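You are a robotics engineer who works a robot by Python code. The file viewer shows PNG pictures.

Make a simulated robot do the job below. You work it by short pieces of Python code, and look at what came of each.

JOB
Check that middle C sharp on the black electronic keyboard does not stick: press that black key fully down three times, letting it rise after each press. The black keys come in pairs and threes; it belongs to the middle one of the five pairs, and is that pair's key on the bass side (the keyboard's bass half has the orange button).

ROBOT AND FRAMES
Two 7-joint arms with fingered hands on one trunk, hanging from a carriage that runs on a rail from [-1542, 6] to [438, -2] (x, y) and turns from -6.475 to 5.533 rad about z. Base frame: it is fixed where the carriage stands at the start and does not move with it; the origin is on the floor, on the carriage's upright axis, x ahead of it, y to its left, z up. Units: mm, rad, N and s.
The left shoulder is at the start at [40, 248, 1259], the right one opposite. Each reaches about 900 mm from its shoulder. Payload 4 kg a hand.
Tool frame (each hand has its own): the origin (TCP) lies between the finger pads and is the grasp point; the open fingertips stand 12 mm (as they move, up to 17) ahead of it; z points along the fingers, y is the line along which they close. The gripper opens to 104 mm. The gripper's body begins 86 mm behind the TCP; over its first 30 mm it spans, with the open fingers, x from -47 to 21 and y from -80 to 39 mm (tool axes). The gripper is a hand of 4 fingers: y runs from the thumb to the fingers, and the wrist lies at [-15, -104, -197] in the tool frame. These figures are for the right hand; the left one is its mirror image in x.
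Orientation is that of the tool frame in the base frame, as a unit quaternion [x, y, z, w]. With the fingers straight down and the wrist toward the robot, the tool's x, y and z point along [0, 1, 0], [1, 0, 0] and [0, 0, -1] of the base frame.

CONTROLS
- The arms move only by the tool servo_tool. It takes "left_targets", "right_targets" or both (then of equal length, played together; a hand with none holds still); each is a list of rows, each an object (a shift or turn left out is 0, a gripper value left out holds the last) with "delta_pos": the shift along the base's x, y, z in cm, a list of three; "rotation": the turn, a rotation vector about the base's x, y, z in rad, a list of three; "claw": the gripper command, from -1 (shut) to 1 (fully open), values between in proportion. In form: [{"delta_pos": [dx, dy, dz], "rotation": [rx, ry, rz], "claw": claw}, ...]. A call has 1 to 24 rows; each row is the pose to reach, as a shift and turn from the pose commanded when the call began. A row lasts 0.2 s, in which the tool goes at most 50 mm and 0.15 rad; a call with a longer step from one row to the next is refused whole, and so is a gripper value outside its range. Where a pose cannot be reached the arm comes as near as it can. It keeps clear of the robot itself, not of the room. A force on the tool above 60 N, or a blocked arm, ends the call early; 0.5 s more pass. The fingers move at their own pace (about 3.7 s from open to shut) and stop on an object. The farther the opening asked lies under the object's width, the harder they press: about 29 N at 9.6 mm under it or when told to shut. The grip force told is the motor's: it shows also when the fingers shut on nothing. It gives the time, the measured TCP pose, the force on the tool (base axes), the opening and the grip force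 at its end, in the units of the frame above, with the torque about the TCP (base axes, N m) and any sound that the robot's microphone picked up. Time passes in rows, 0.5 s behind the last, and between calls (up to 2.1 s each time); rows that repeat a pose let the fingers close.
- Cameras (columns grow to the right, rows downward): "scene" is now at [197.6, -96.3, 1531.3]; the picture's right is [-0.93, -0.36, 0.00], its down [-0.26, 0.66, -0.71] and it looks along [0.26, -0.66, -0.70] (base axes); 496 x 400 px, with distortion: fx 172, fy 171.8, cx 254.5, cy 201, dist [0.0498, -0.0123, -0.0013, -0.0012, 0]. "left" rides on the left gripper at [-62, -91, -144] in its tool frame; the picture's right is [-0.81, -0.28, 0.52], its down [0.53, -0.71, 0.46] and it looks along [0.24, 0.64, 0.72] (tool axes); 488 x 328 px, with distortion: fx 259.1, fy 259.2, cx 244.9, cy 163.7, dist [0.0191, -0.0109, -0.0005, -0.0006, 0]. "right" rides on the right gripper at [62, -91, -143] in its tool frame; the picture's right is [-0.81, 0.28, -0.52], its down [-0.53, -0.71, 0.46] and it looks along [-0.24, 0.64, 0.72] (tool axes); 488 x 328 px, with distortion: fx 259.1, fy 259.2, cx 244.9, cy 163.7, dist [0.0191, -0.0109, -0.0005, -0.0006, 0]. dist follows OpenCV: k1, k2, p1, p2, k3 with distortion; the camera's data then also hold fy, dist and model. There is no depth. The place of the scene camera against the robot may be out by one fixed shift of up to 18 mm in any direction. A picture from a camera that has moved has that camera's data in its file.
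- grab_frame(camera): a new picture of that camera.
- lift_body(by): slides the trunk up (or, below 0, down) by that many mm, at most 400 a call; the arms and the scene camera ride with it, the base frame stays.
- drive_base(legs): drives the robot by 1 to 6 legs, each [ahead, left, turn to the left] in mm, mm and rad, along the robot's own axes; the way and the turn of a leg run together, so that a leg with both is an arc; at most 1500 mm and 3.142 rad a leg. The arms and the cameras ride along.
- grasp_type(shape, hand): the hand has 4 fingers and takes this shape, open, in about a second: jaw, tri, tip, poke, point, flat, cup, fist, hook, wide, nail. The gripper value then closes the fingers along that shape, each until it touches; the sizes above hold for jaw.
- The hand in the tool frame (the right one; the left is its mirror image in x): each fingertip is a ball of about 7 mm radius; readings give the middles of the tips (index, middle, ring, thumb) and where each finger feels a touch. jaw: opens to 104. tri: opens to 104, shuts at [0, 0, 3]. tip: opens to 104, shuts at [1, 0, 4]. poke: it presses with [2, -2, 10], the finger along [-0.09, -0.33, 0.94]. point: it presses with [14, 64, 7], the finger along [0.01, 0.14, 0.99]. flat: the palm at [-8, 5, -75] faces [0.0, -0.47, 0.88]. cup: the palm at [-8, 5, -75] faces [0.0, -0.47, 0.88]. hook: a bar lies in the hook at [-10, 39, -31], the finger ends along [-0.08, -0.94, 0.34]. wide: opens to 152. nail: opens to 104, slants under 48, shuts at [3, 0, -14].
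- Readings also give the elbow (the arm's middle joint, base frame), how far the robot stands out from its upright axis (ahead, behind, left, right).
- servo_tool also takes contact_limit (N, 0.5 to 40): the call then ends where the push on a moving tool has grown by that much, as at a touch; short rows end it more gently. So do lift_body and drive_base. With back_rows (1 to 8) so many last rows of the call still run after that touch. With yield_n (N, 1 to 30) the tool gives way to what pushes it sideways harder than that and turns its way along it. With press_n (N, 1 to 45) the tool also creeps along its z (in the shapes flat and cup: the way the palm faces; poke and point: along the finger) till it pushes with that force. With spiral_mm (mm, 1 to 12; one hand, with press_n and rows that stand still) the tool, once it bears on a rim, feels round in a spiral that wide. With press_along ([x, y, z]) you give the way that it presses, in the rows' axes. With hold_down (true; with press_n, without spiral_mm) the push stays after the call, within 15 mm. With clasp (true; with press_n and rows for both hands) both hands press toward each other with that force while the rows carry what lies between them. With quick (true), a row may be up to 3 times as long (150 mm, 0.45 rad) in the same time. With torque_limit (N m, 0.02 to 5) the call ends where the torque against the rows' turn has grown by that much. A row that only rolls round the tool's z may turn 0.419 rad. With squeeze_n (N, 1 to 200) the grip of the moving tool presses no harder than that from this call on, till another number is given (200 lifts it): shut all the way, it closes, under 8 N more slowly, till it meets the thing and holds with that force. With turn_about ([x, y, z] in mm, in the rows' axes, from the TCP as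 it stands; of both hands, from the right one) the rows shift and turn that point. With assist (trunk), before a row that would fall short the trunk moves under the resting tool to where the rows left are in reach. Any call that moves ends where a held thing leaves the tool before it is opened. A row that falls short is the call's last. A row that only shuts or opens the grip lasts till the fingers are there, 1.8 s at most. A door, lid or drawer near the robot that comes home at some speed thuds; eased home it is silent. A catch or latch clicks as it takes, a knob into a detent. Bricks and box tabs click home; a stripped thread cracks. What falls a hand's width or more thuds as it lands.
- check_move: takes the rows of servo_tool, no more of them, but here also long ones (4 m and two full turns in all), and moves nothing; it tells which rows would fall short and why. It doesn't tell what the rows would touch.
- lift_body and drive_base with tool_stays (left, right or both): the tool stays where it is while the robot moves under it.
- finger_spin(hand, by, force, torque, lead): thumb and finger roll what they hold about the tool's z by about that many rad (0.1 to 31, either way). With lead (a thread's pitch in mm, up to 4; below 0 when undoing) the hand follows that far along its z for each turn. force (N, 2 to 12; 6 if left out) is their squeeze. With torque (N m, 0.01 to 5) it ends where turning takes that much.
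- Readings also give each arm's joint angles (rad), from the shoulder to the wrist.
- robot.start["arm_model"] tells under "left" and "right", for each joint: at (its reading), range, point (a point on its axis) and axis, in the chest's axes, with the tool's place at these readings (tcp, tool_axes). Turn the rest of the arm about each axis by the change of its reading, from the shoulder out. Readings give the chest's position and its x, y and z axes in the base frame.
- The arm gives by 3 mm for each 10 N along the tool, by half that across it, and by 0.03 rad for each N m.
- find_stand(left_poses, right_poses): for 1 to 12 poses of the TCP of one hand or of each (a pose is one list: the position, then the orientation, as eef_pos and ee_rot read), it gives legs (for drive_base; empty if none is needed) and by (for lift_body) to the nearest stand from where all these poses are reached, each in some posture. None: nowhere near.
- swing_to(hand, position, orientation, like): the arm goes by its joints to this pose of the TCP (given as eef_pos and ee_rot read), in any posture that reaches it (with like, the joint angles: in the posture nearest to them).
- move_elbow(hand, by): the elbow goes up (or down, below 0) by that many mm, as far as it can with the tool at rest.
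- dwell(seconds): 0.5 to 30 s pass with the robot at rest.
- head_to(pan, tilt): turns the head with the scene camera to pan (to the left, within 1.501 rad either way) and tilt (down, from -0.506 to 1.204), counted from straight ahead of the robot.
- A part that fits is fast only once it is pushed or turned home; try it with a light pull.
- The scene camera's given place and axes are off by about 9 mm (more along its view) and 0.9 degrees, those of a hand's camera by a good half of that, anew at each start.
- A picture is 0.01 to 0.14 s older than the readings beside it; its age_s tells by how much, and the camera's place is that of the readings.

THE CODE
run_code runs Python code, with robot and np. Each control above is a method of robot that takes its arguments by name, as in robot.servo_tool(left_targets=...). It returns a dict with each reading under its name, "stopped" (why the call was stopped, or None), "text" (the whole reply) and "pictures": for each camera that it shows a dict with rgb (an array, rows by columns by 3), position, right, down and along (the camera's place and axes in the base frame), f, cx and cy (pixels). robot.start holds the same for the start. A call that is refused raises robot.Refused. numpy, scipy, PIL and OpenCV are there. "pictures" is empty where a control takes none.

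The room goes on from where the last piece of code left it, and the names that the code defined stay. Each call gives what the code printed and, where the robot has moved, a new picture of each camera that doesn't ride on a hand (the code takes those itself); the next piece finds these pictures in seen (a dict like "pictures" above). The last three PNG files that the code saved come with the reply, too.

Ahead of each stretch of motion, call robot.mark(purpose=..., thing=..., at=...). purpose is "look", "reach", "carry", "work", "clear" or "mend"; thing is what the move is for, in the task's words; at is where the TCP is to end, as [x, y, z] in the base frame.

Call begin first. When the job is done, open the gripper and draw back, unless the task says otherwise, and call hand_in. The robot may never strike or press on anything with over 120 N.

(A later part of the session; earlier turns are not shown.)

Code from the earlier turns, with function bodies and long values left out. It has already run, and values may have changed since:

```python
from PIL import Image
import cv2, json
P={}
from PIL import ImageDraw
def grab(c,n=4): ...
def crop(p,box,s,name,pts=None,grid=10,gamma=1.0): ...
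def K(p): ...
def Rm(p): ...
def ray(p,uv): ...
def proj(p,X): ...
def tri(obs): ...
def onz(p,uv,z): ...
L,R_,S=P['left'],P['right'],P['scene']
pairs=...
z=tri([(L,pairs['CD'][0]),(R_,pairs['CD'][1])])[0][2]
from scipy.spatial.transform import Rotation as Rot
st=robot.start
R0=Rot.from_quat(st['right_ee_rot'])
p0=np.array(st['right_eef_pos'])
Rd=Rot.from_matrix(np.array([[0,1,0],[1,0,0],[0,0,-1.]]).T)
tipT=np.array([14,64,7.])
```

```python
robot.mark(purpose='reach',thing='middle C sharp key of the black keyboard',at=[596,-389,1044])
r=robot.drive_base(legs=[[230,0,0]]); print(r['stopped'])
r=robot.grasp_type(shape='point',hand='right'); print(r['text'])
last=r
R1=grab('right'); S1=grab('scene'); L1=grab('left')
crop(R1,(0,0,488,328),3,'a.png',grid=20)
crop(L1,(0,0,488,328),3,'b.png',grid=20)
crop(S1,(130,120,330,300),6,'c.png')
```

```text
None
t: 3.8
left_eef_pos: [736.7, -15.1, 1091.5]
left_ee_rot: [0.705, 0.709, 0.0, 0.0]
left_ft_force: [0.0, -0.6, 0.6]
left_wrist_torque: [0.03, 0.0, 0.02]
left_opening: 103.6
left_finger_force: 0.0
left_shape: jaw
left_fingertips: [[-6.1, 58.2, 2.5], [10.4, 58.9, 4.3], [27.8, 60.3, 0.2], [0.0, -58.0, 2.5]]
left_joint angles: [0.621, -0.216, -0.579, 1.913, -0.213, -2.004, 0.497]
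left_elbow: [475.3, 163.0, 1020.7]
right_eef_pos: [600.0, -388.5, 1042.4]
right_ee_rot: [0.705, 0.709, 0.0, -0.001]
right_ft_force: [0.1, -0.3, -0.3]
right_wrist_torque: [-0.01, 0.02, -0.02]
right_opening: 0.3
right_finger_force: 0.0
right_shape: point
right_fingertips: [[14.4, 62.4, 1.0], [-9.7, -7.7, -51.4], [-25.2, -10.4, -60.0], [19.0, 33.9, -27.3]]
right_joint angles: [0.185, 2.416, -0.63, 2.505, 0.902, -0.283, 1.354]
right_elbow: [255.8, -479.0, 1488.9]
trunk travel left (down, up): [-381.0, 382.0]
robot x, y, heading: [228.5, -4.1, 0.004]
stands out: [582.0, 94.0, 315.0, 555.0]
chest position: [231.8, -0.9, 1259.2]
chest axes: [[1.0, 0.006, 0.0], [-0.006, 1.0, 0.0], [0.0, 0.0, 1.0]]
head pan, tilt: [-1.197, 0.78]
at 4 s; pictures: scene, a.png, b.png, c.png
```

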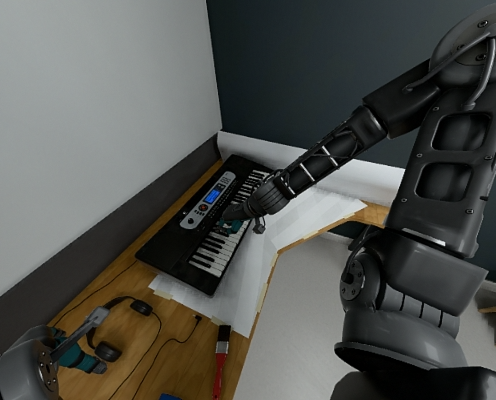

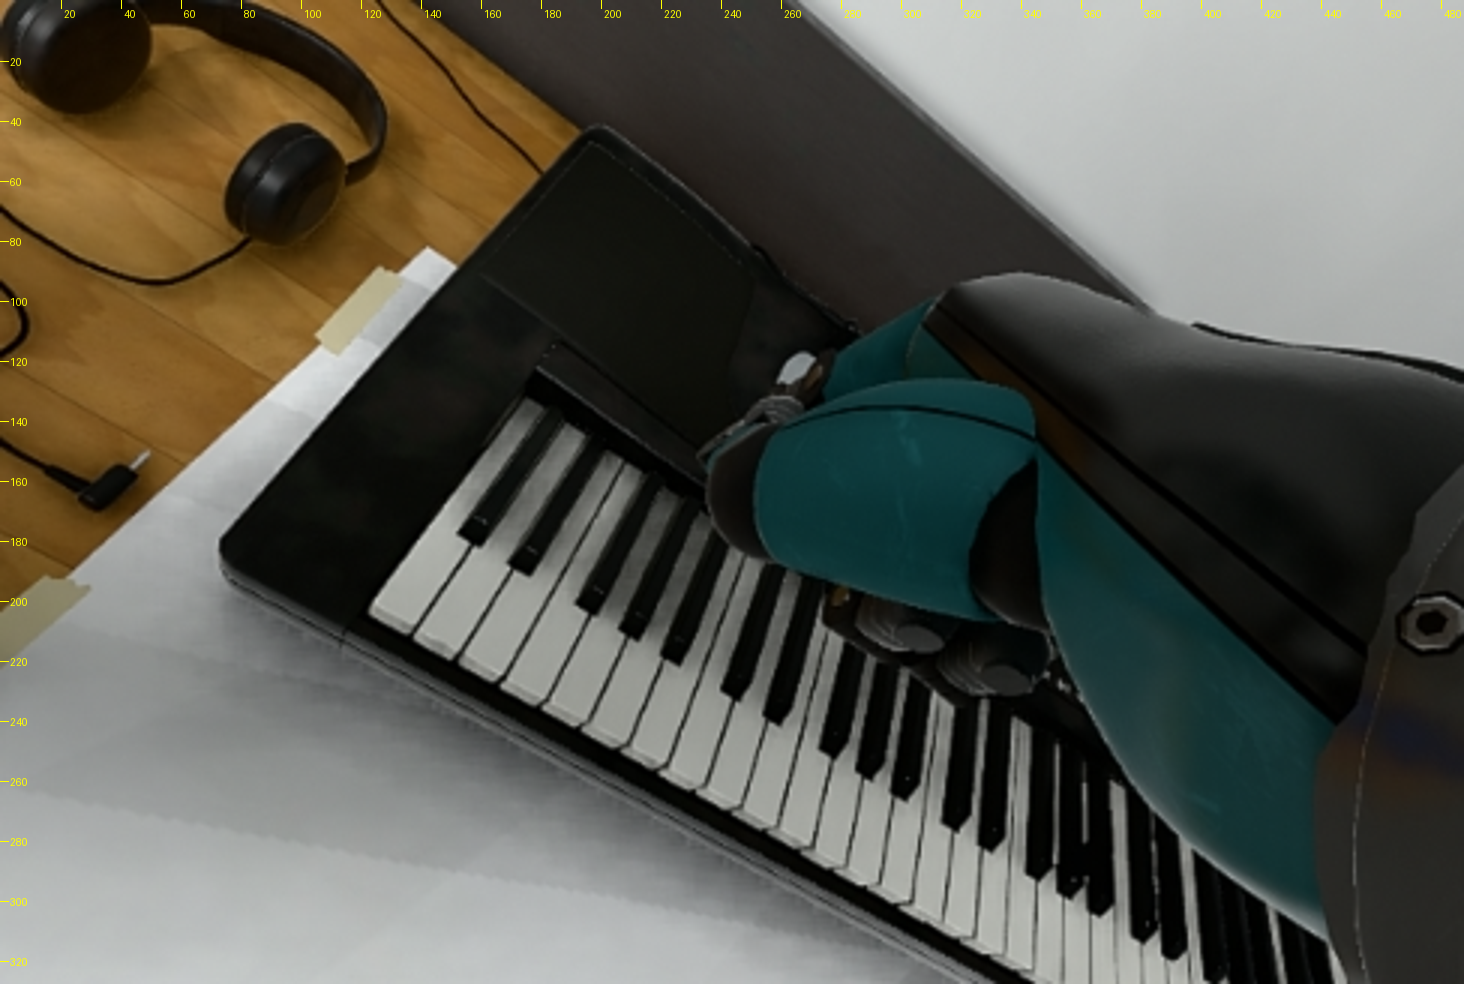

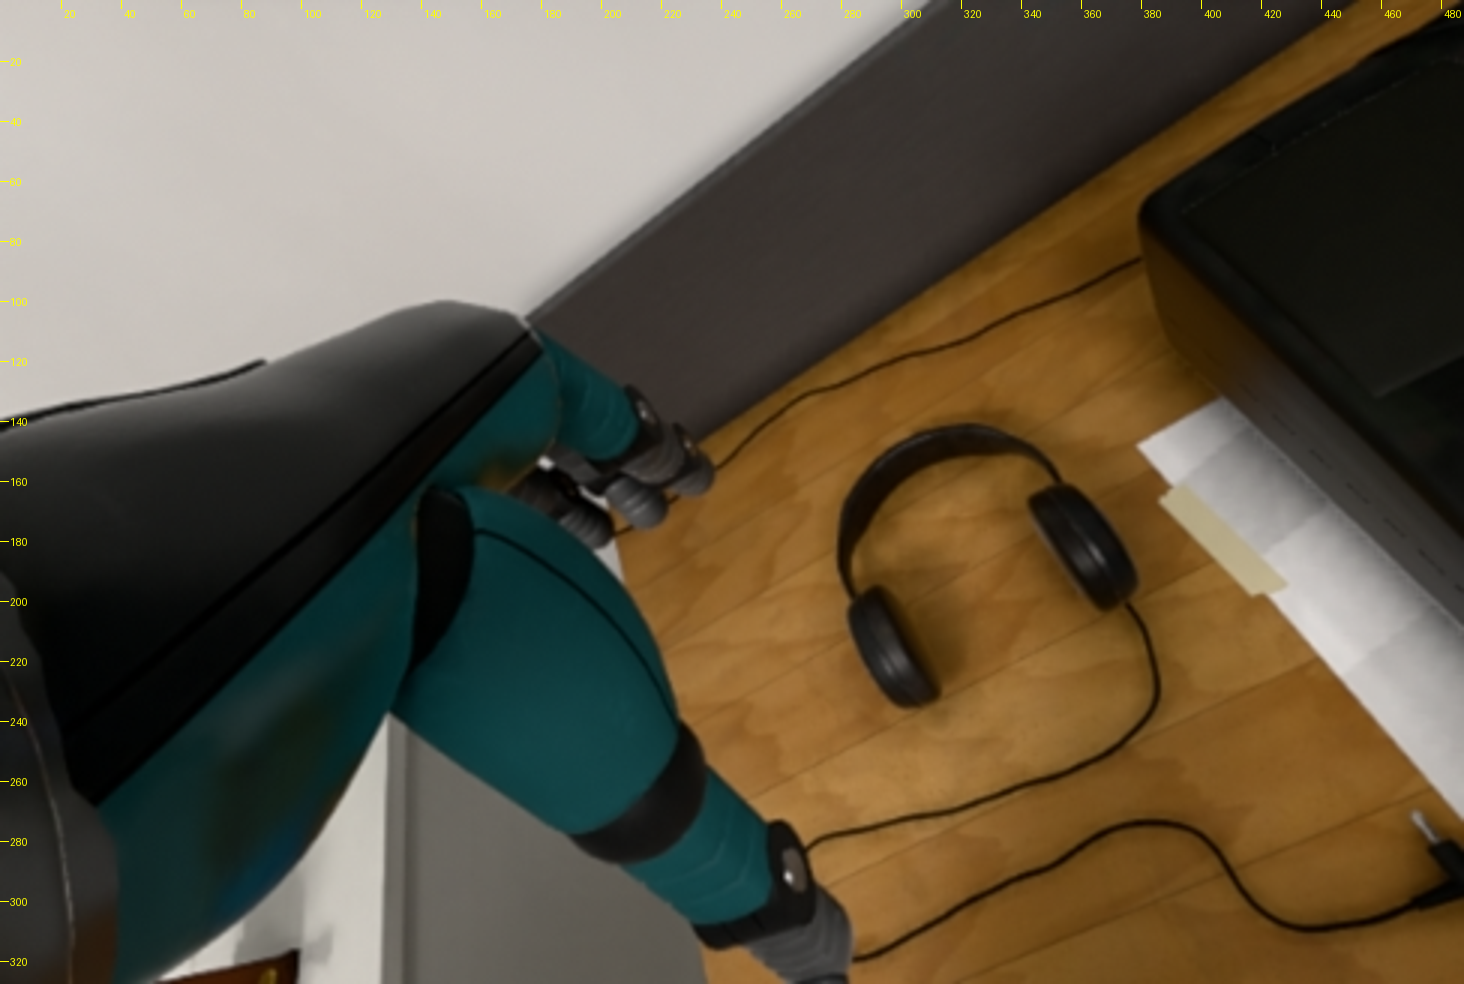

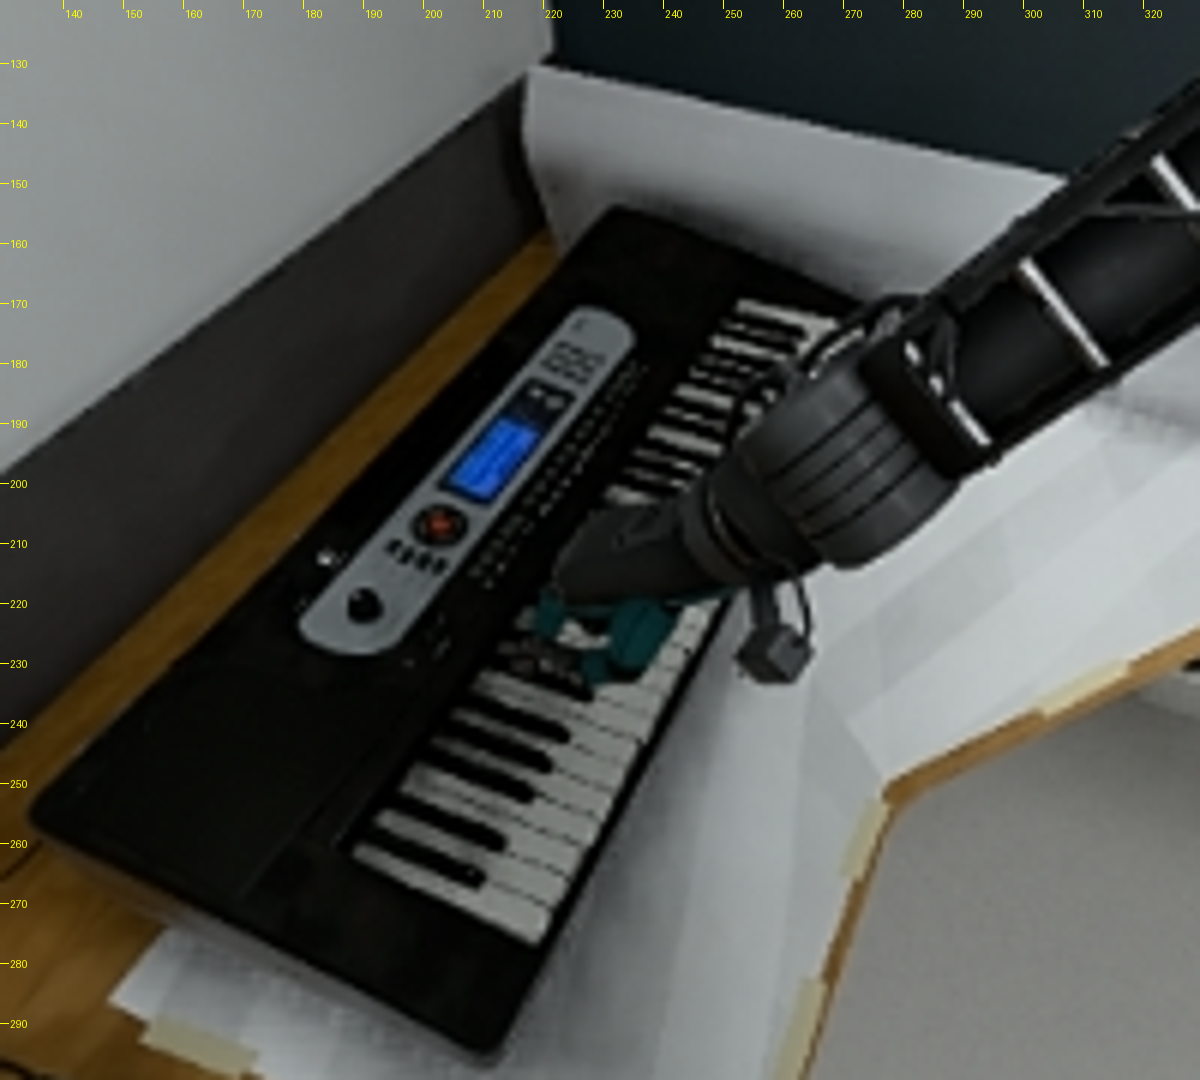

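```python
def tipsW(r,h='right'):
    return np.array(r[h+'_eef_pos'])+Rot.from_quat(r[h+'_ee_rot']).apply(np.array(r[h+'_fingertips']))
def camT(p,r):
    Rt=Rot.from_quat(r['right_ee_rot']).as_matrix()
    return Rt.T@(p['position']-np.array(r['right_eef_pos'])), Rm(p)@Rt
print(camT(R_,st));print(camT(R1,last))
def circ(p,C,rad=7,n=24):
    d=C-p['position'];d/=np.linalg.norm(d);a=np.cross(d,[0,0,1]);a/=np.linalg.norm(a);b=np.cross(d,a)
    return proj(p,[C]+[C+rad*(np.cos(t)*a+np.sin(t)*b) for t in np.linspace(0,2*np.pi,n,endpoint=False)])
pts=np.vstack([circ(R_,C) for C in tipsW(st)])
crop(R_,(240,115,320,185),14,'a.png',pts,gamma=0.6)
crop(R_,(190,255,270,328),14,'b.png',pts,gamma=0.6)
pts=np.vstack([circ(R1,C) for C in tipsW(last)])
crop(R1,(225,110,365,245),9,'c.png',pts,gamma=0.6)
```

```text
(array([  61.6,  -91.6, -142.6]), array([[-0.8097,  0.277 , -0.5173],
       [-0.5343, -0.7124,  0.4549],
       [-0.2425,  0.6447,  0.7249]]))
(array([  62.42092693,  -91.45197953, -143.48276315]), array([[-0.80893807,  0.27519173, -0.51963658],
       [-0.53472226, -0.71199112,  0.45524665],
       [-0.24467974,  0.64605249,  0.72304319]]))
at 4 s; pictures: a.png, b.png, c.png
```

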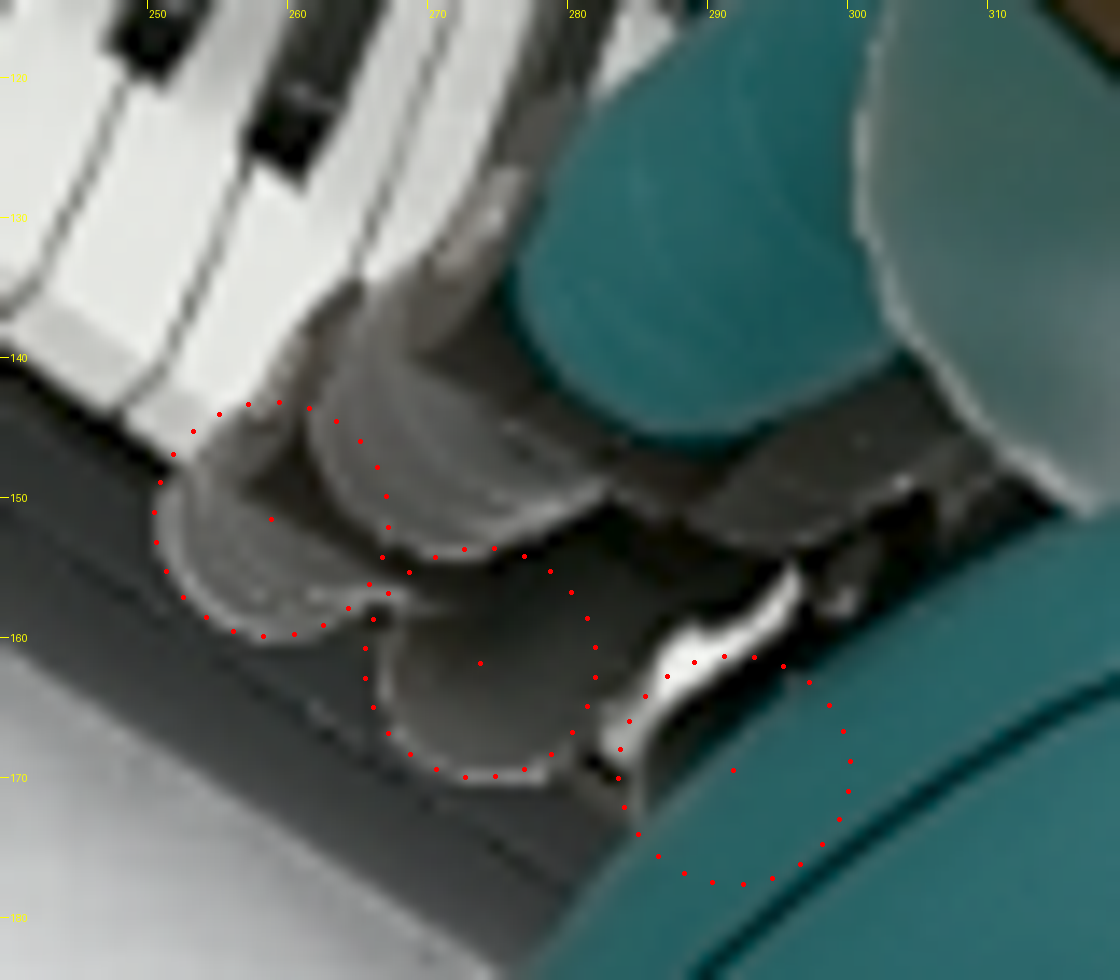

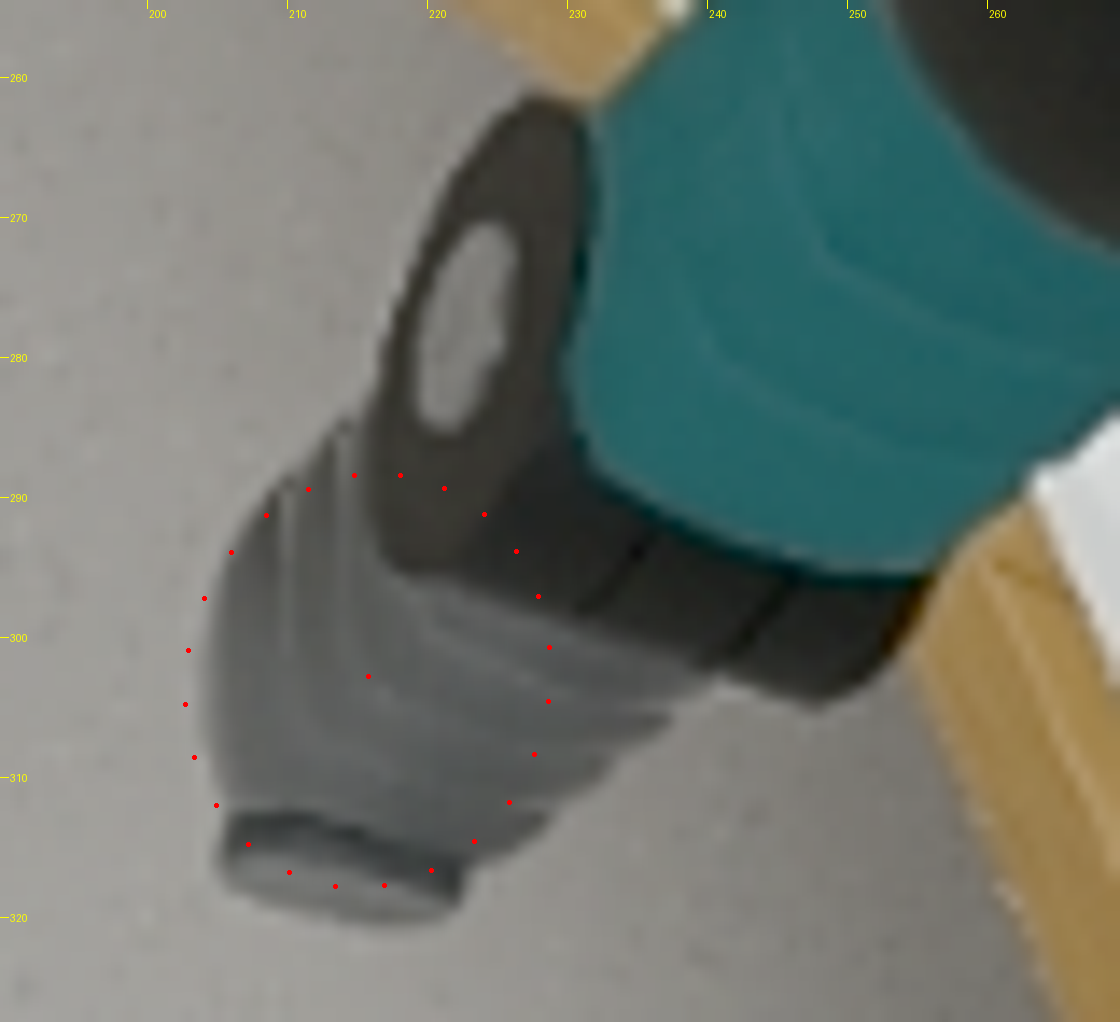

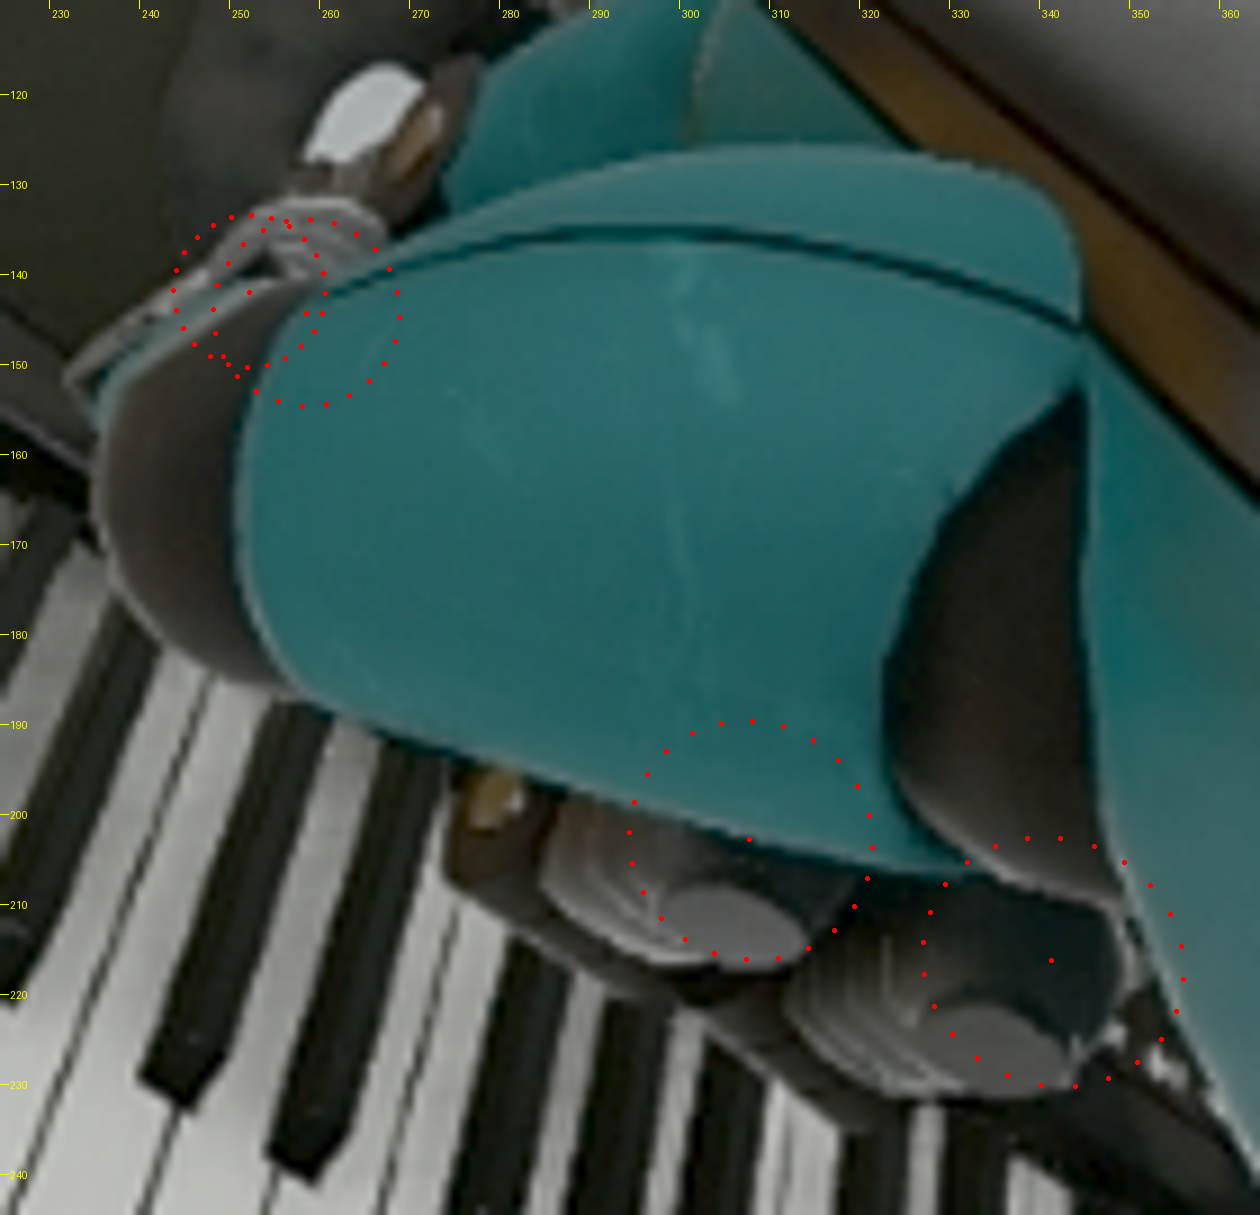

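```python
def rect(p,z,x0,x1,y0,y1,s):
    xs=x1-(np.arange(int((x1-x0)*s))+.5)/s; ys=y1-(np.arange(int((y1-y0)*s))+.5)/s
    XX,YY=np.meshgrid(xs,ys,indexing='ij')
    c=(np.stack([XX,YY,np.full_like(XX,z)],-1)-p['position'])@Rm(p).T
    x=c[...,0]/c[...,2];y=c[...,1]/c[...,2];k1,k2,p1,p2,_=p['dist'];r2=x*x+y*y;f=1+k1*r2+k2*r2*r2
    u=p['f']*(x*f+2*p1*x*y+p2*(r2+2*x*x))+p['cx'];v=p['fy']*(y*f+p1*(r2+2*y*y)+2*p2*x*y)+p['cy']
    u[(r2>4)|(c[...,2]<0)]=-10
    return cv2.remap(p['rgb'],u.astype(np.float32),v.astype(np.float32),cv2.INTER_CUBIC)
def rects(ps,z,box,s,name,step=20,marks=()):
    x0,x1,y0,y1=box; ims=[]
    for p in ps:
        im=Image.fromarray(rect(p,z,*box,s));d=ImageDraw.Draw(im)
        for y in range(int(np.ceil(y0/step))*step,y1,step):
            X=(y1-y)*s;d.line([X,im.height-8,X,im.height],fill=(255,255,0));d.text((X+2,im.height-20),str(y),fill=(255,255,0))
        for x in range(int(np.ceil(x0/step))*step,x1,step):
            Y=(x1-x)*s;d.line([0,Y,8,Y],fill=(255,255,0));d.text((10,Y-5),str(x),fill=(255,255,0))
        for m in marks:
            X=(y1-m[1])*s;Y=(x1-m[0])*s;d.ellipse([X-3,Y-3,X+3,Y+3],fill=(255,0,0))
        ims.append(np.array(im))
    Image.fromarray(np.vstack(ims)).save(name)
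from scipy.optimize import minimize
def gray(a): return a.astype(np.float32).mean(-1)
for z in range(816,842,2):
    a=gray(rect(R_,z,662,692,-440,-310,2));b=gray(rect(R1,z,662,692,-440,-310,2))
    a2=gray(rect(R_,z,670,790,-430,-310,2));b2=gray(rect(R1,z,670,790,-430,-310,2))
    print(z,np.corrcoef(a.ravel(),b.ravel())[0,1].round(3),np.corrcoef(a2.ravel(),b2.ravel())[0,1].round(3))
rects([R_,R1],828,(630,810,-800,-290),3,'a.png')
rects([S],828,(630,910,-1090,-290),2,'b.png',step=50)
crop(R1,(115,125,245,255),10,'c.png')
```

```text
816 0.836 0.871
818 0.88 0.882
820 0.913 0.893
822 0.918 0.904
824 0.917 0.916
826 0.915 0.928
828 0.913 0.94
830 0.909 0.951
832 0.905 0.957
834 0.902 0.955
836 0.898 0.947
838 0.893 0.934
840 0.839 0.916
at 4 s; pictures: a.png, b.png, c.png
```

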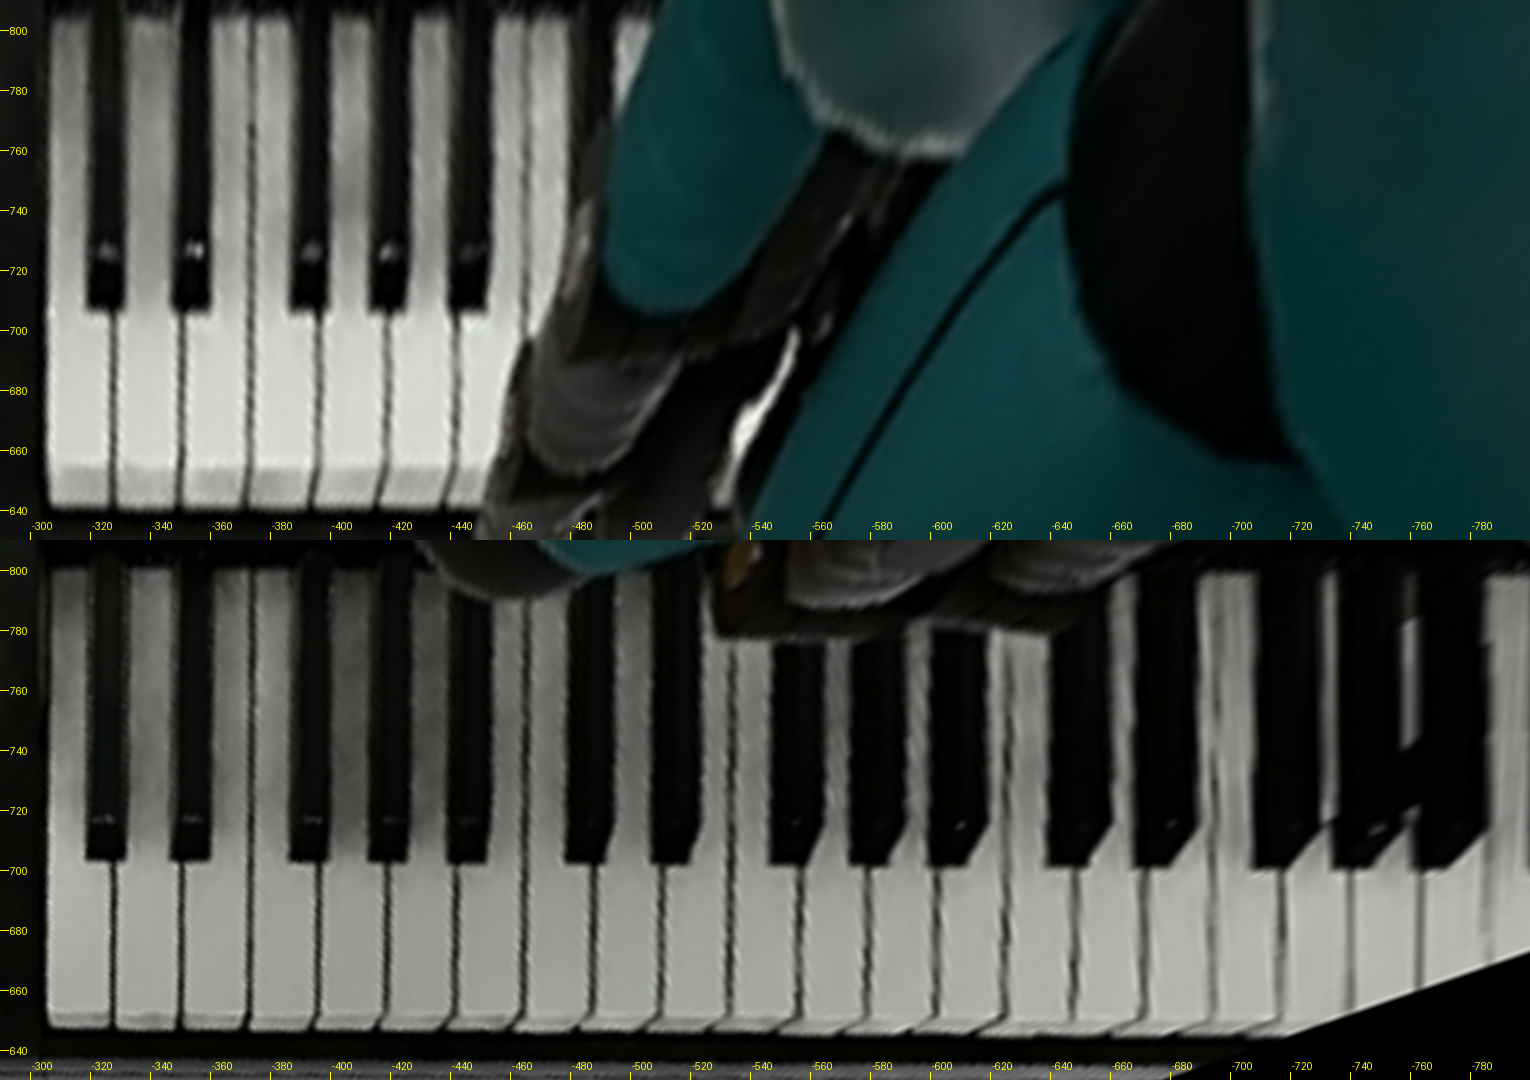

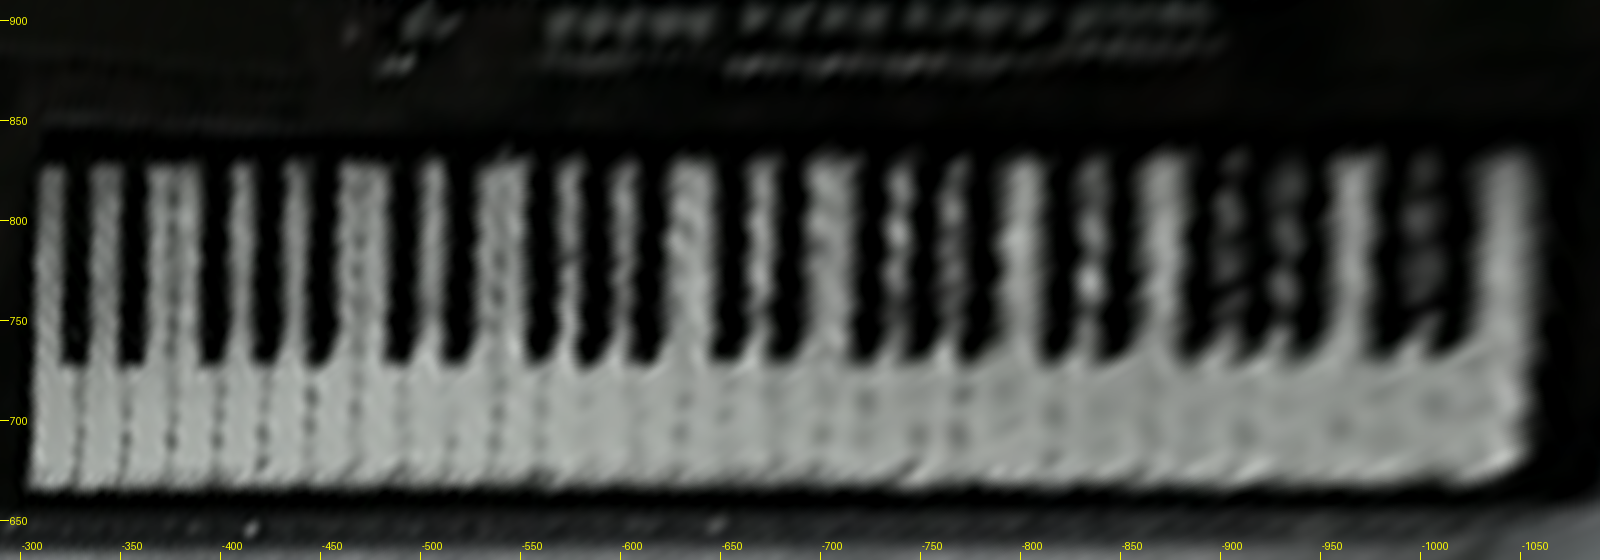

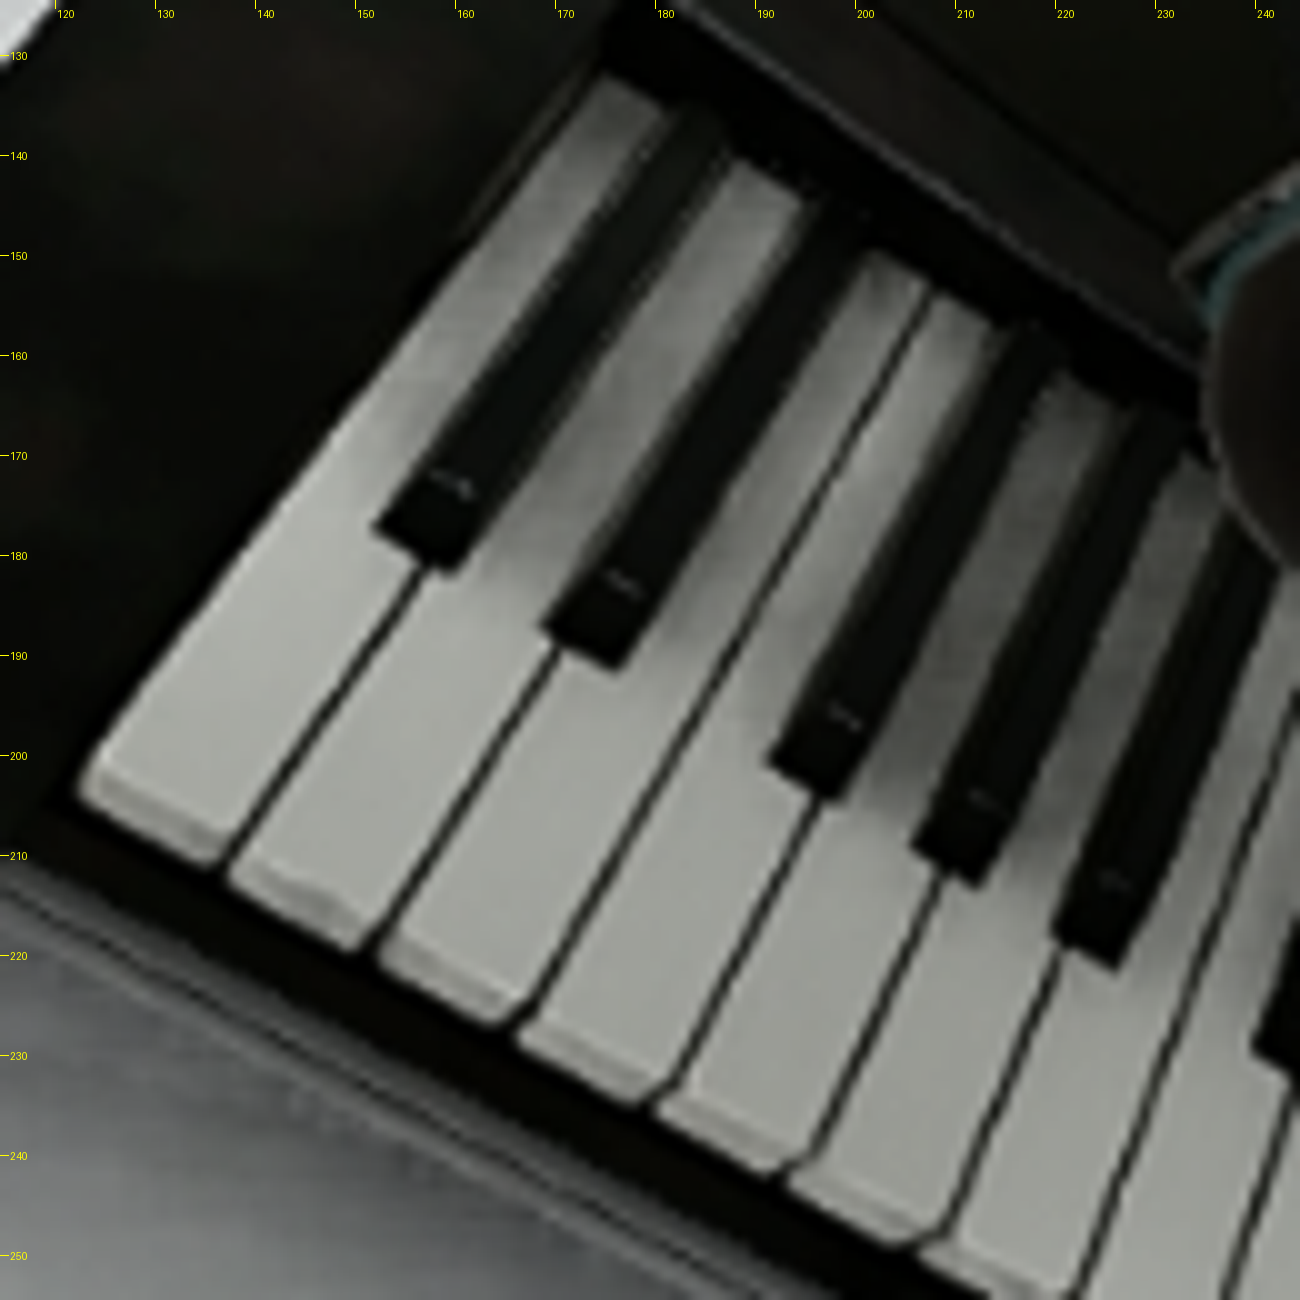

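```python
Rt=Rot.from_rotvec([0,0.10,0])*Rd
tipC=np.array([14.2,62.8,0.6])   # middle of the index ball, tool frame
goal=np.array([718,-642,843+7+40])-Rt.apply(tipC)
pc=np.array(last['right_eef_pos']); Rc=Rot.from_rotvec([0,0,0.006])*Rd
dv=goal-pc; rv=(Rt*Rc.inv()).as_rotvec()
n=12; rows=[]
for i in range(1,n+1):
    t=i/n; s=t*t*(3-2*t); sz=s**1.6
    rows.append({'delta_pos':[float(dv[0]*s/10),float(dv[1]*s/10),float(dv[2]*sz/10)],'rotation':[float(x) for x in rv*s]})
c=robot.check_move(right_targets=rows); print(c['text'])
if 'every row is in reach' in c['text']:
    robot.mark(purpose='reach',thing='middle C sharp key of the black keyboard',at=[float(x) for x in goal])
    r=robot.servo_tool(right_targets=rows); print(r['text']); r1=last; last=r2=r
    print(goal,tipsW(r))
    R2=grab('right'); S2=grab('scene')
    crop(R2,(0,0,488,328),3,'a.png',grid=20)
    rects([R1,R2],832,(630,810,-800,-440),4,'b.png')
    crop(S2,(170,140,290,260),9,'c.png')
```

```text
every row is in reach
right fingertips at the last pose, as now bent (base frame): [[718.0, -643.0, 890.0], [652.0, -667.0, 950.0], [651.0, -682.0, 958.0], [692.0, -638.0, 921.0]]
t: 6.6
left_eef_pos: [736.7, -15.2, 1091.4]
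left_ee_rot: [0.705, 0.709, 0.0, 0.0]
left_ft_force: [0.1, 0.1, -0.5]
left_wrist_torque: [-0.03, -0.04, -0.01]
left_opening: 103.6
left_finger_force: 0.1
left_shape: jaw
left_fingertips: [[-6.1, 58.2, 2.5], [10.4, 58.9, 4.3], [27.8, 60.3, 0.2], [0.0, -58.0, 2.5]]
left_joint angles: [0.621, -0.216, -0.581, 1.913, -0.213, -2.004, 0.497]
left_elbow: [473.2, 164.1, 1017.6]
right_eef_pos: [656.9, -657.5, 898.8]
right_ee_rot: [0.705, 0.707, -0.034, -0.034]
right_ft_force: [0.1, 0.0, 0.4]
right_wrist_torque: [0.0, -0.01, 0.0]
right_opening: 0.3
right_finger_force: 0.0
right_shape: point
right_fingertips: [[12.5, 60.7, 2.3], [-10.7, -6.9, -57.4], [-24.8, -9.1, -62.3], [16.8, 29.8, -27.3]]
right_joint angles: [-0.73, 2.232, -0.546, 1.482, 0.862, 0.41, 1.34]
right_elbow: [419.0, -514.3, 1382.7]
right joints allow a turn about the tool's z of: [2.269, -0.873]
trunk travel left (down, up): [-381.0, 382.0]
robot x, y, heading: [228.5, -4.1, 0.004]
stands out: [582.0, 94.0, 315.0, 726.0]
chest position: [231.7, -1.0, 1259.7]
chest axes: [[1.0, 0.006, -0.0001], [-0.006, 1.0, 0.0], [0.0001, 0.0, 1.0]]
head pan, tilt: [-1.197, 0.78]
[ 655.57363847 -656.2         896.86654106] [[ 717.06250608 -644.82880665  890.67942605]
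 [ 655.5780089  -668.21164588  956.59595991]
 [ 653.89891131 -682.31714035  961.68277198]
 [ 689.13786362 -640.61212767  923.11234085]]
at 7 s; pictures: scene, a.png, b.png, c.png
```

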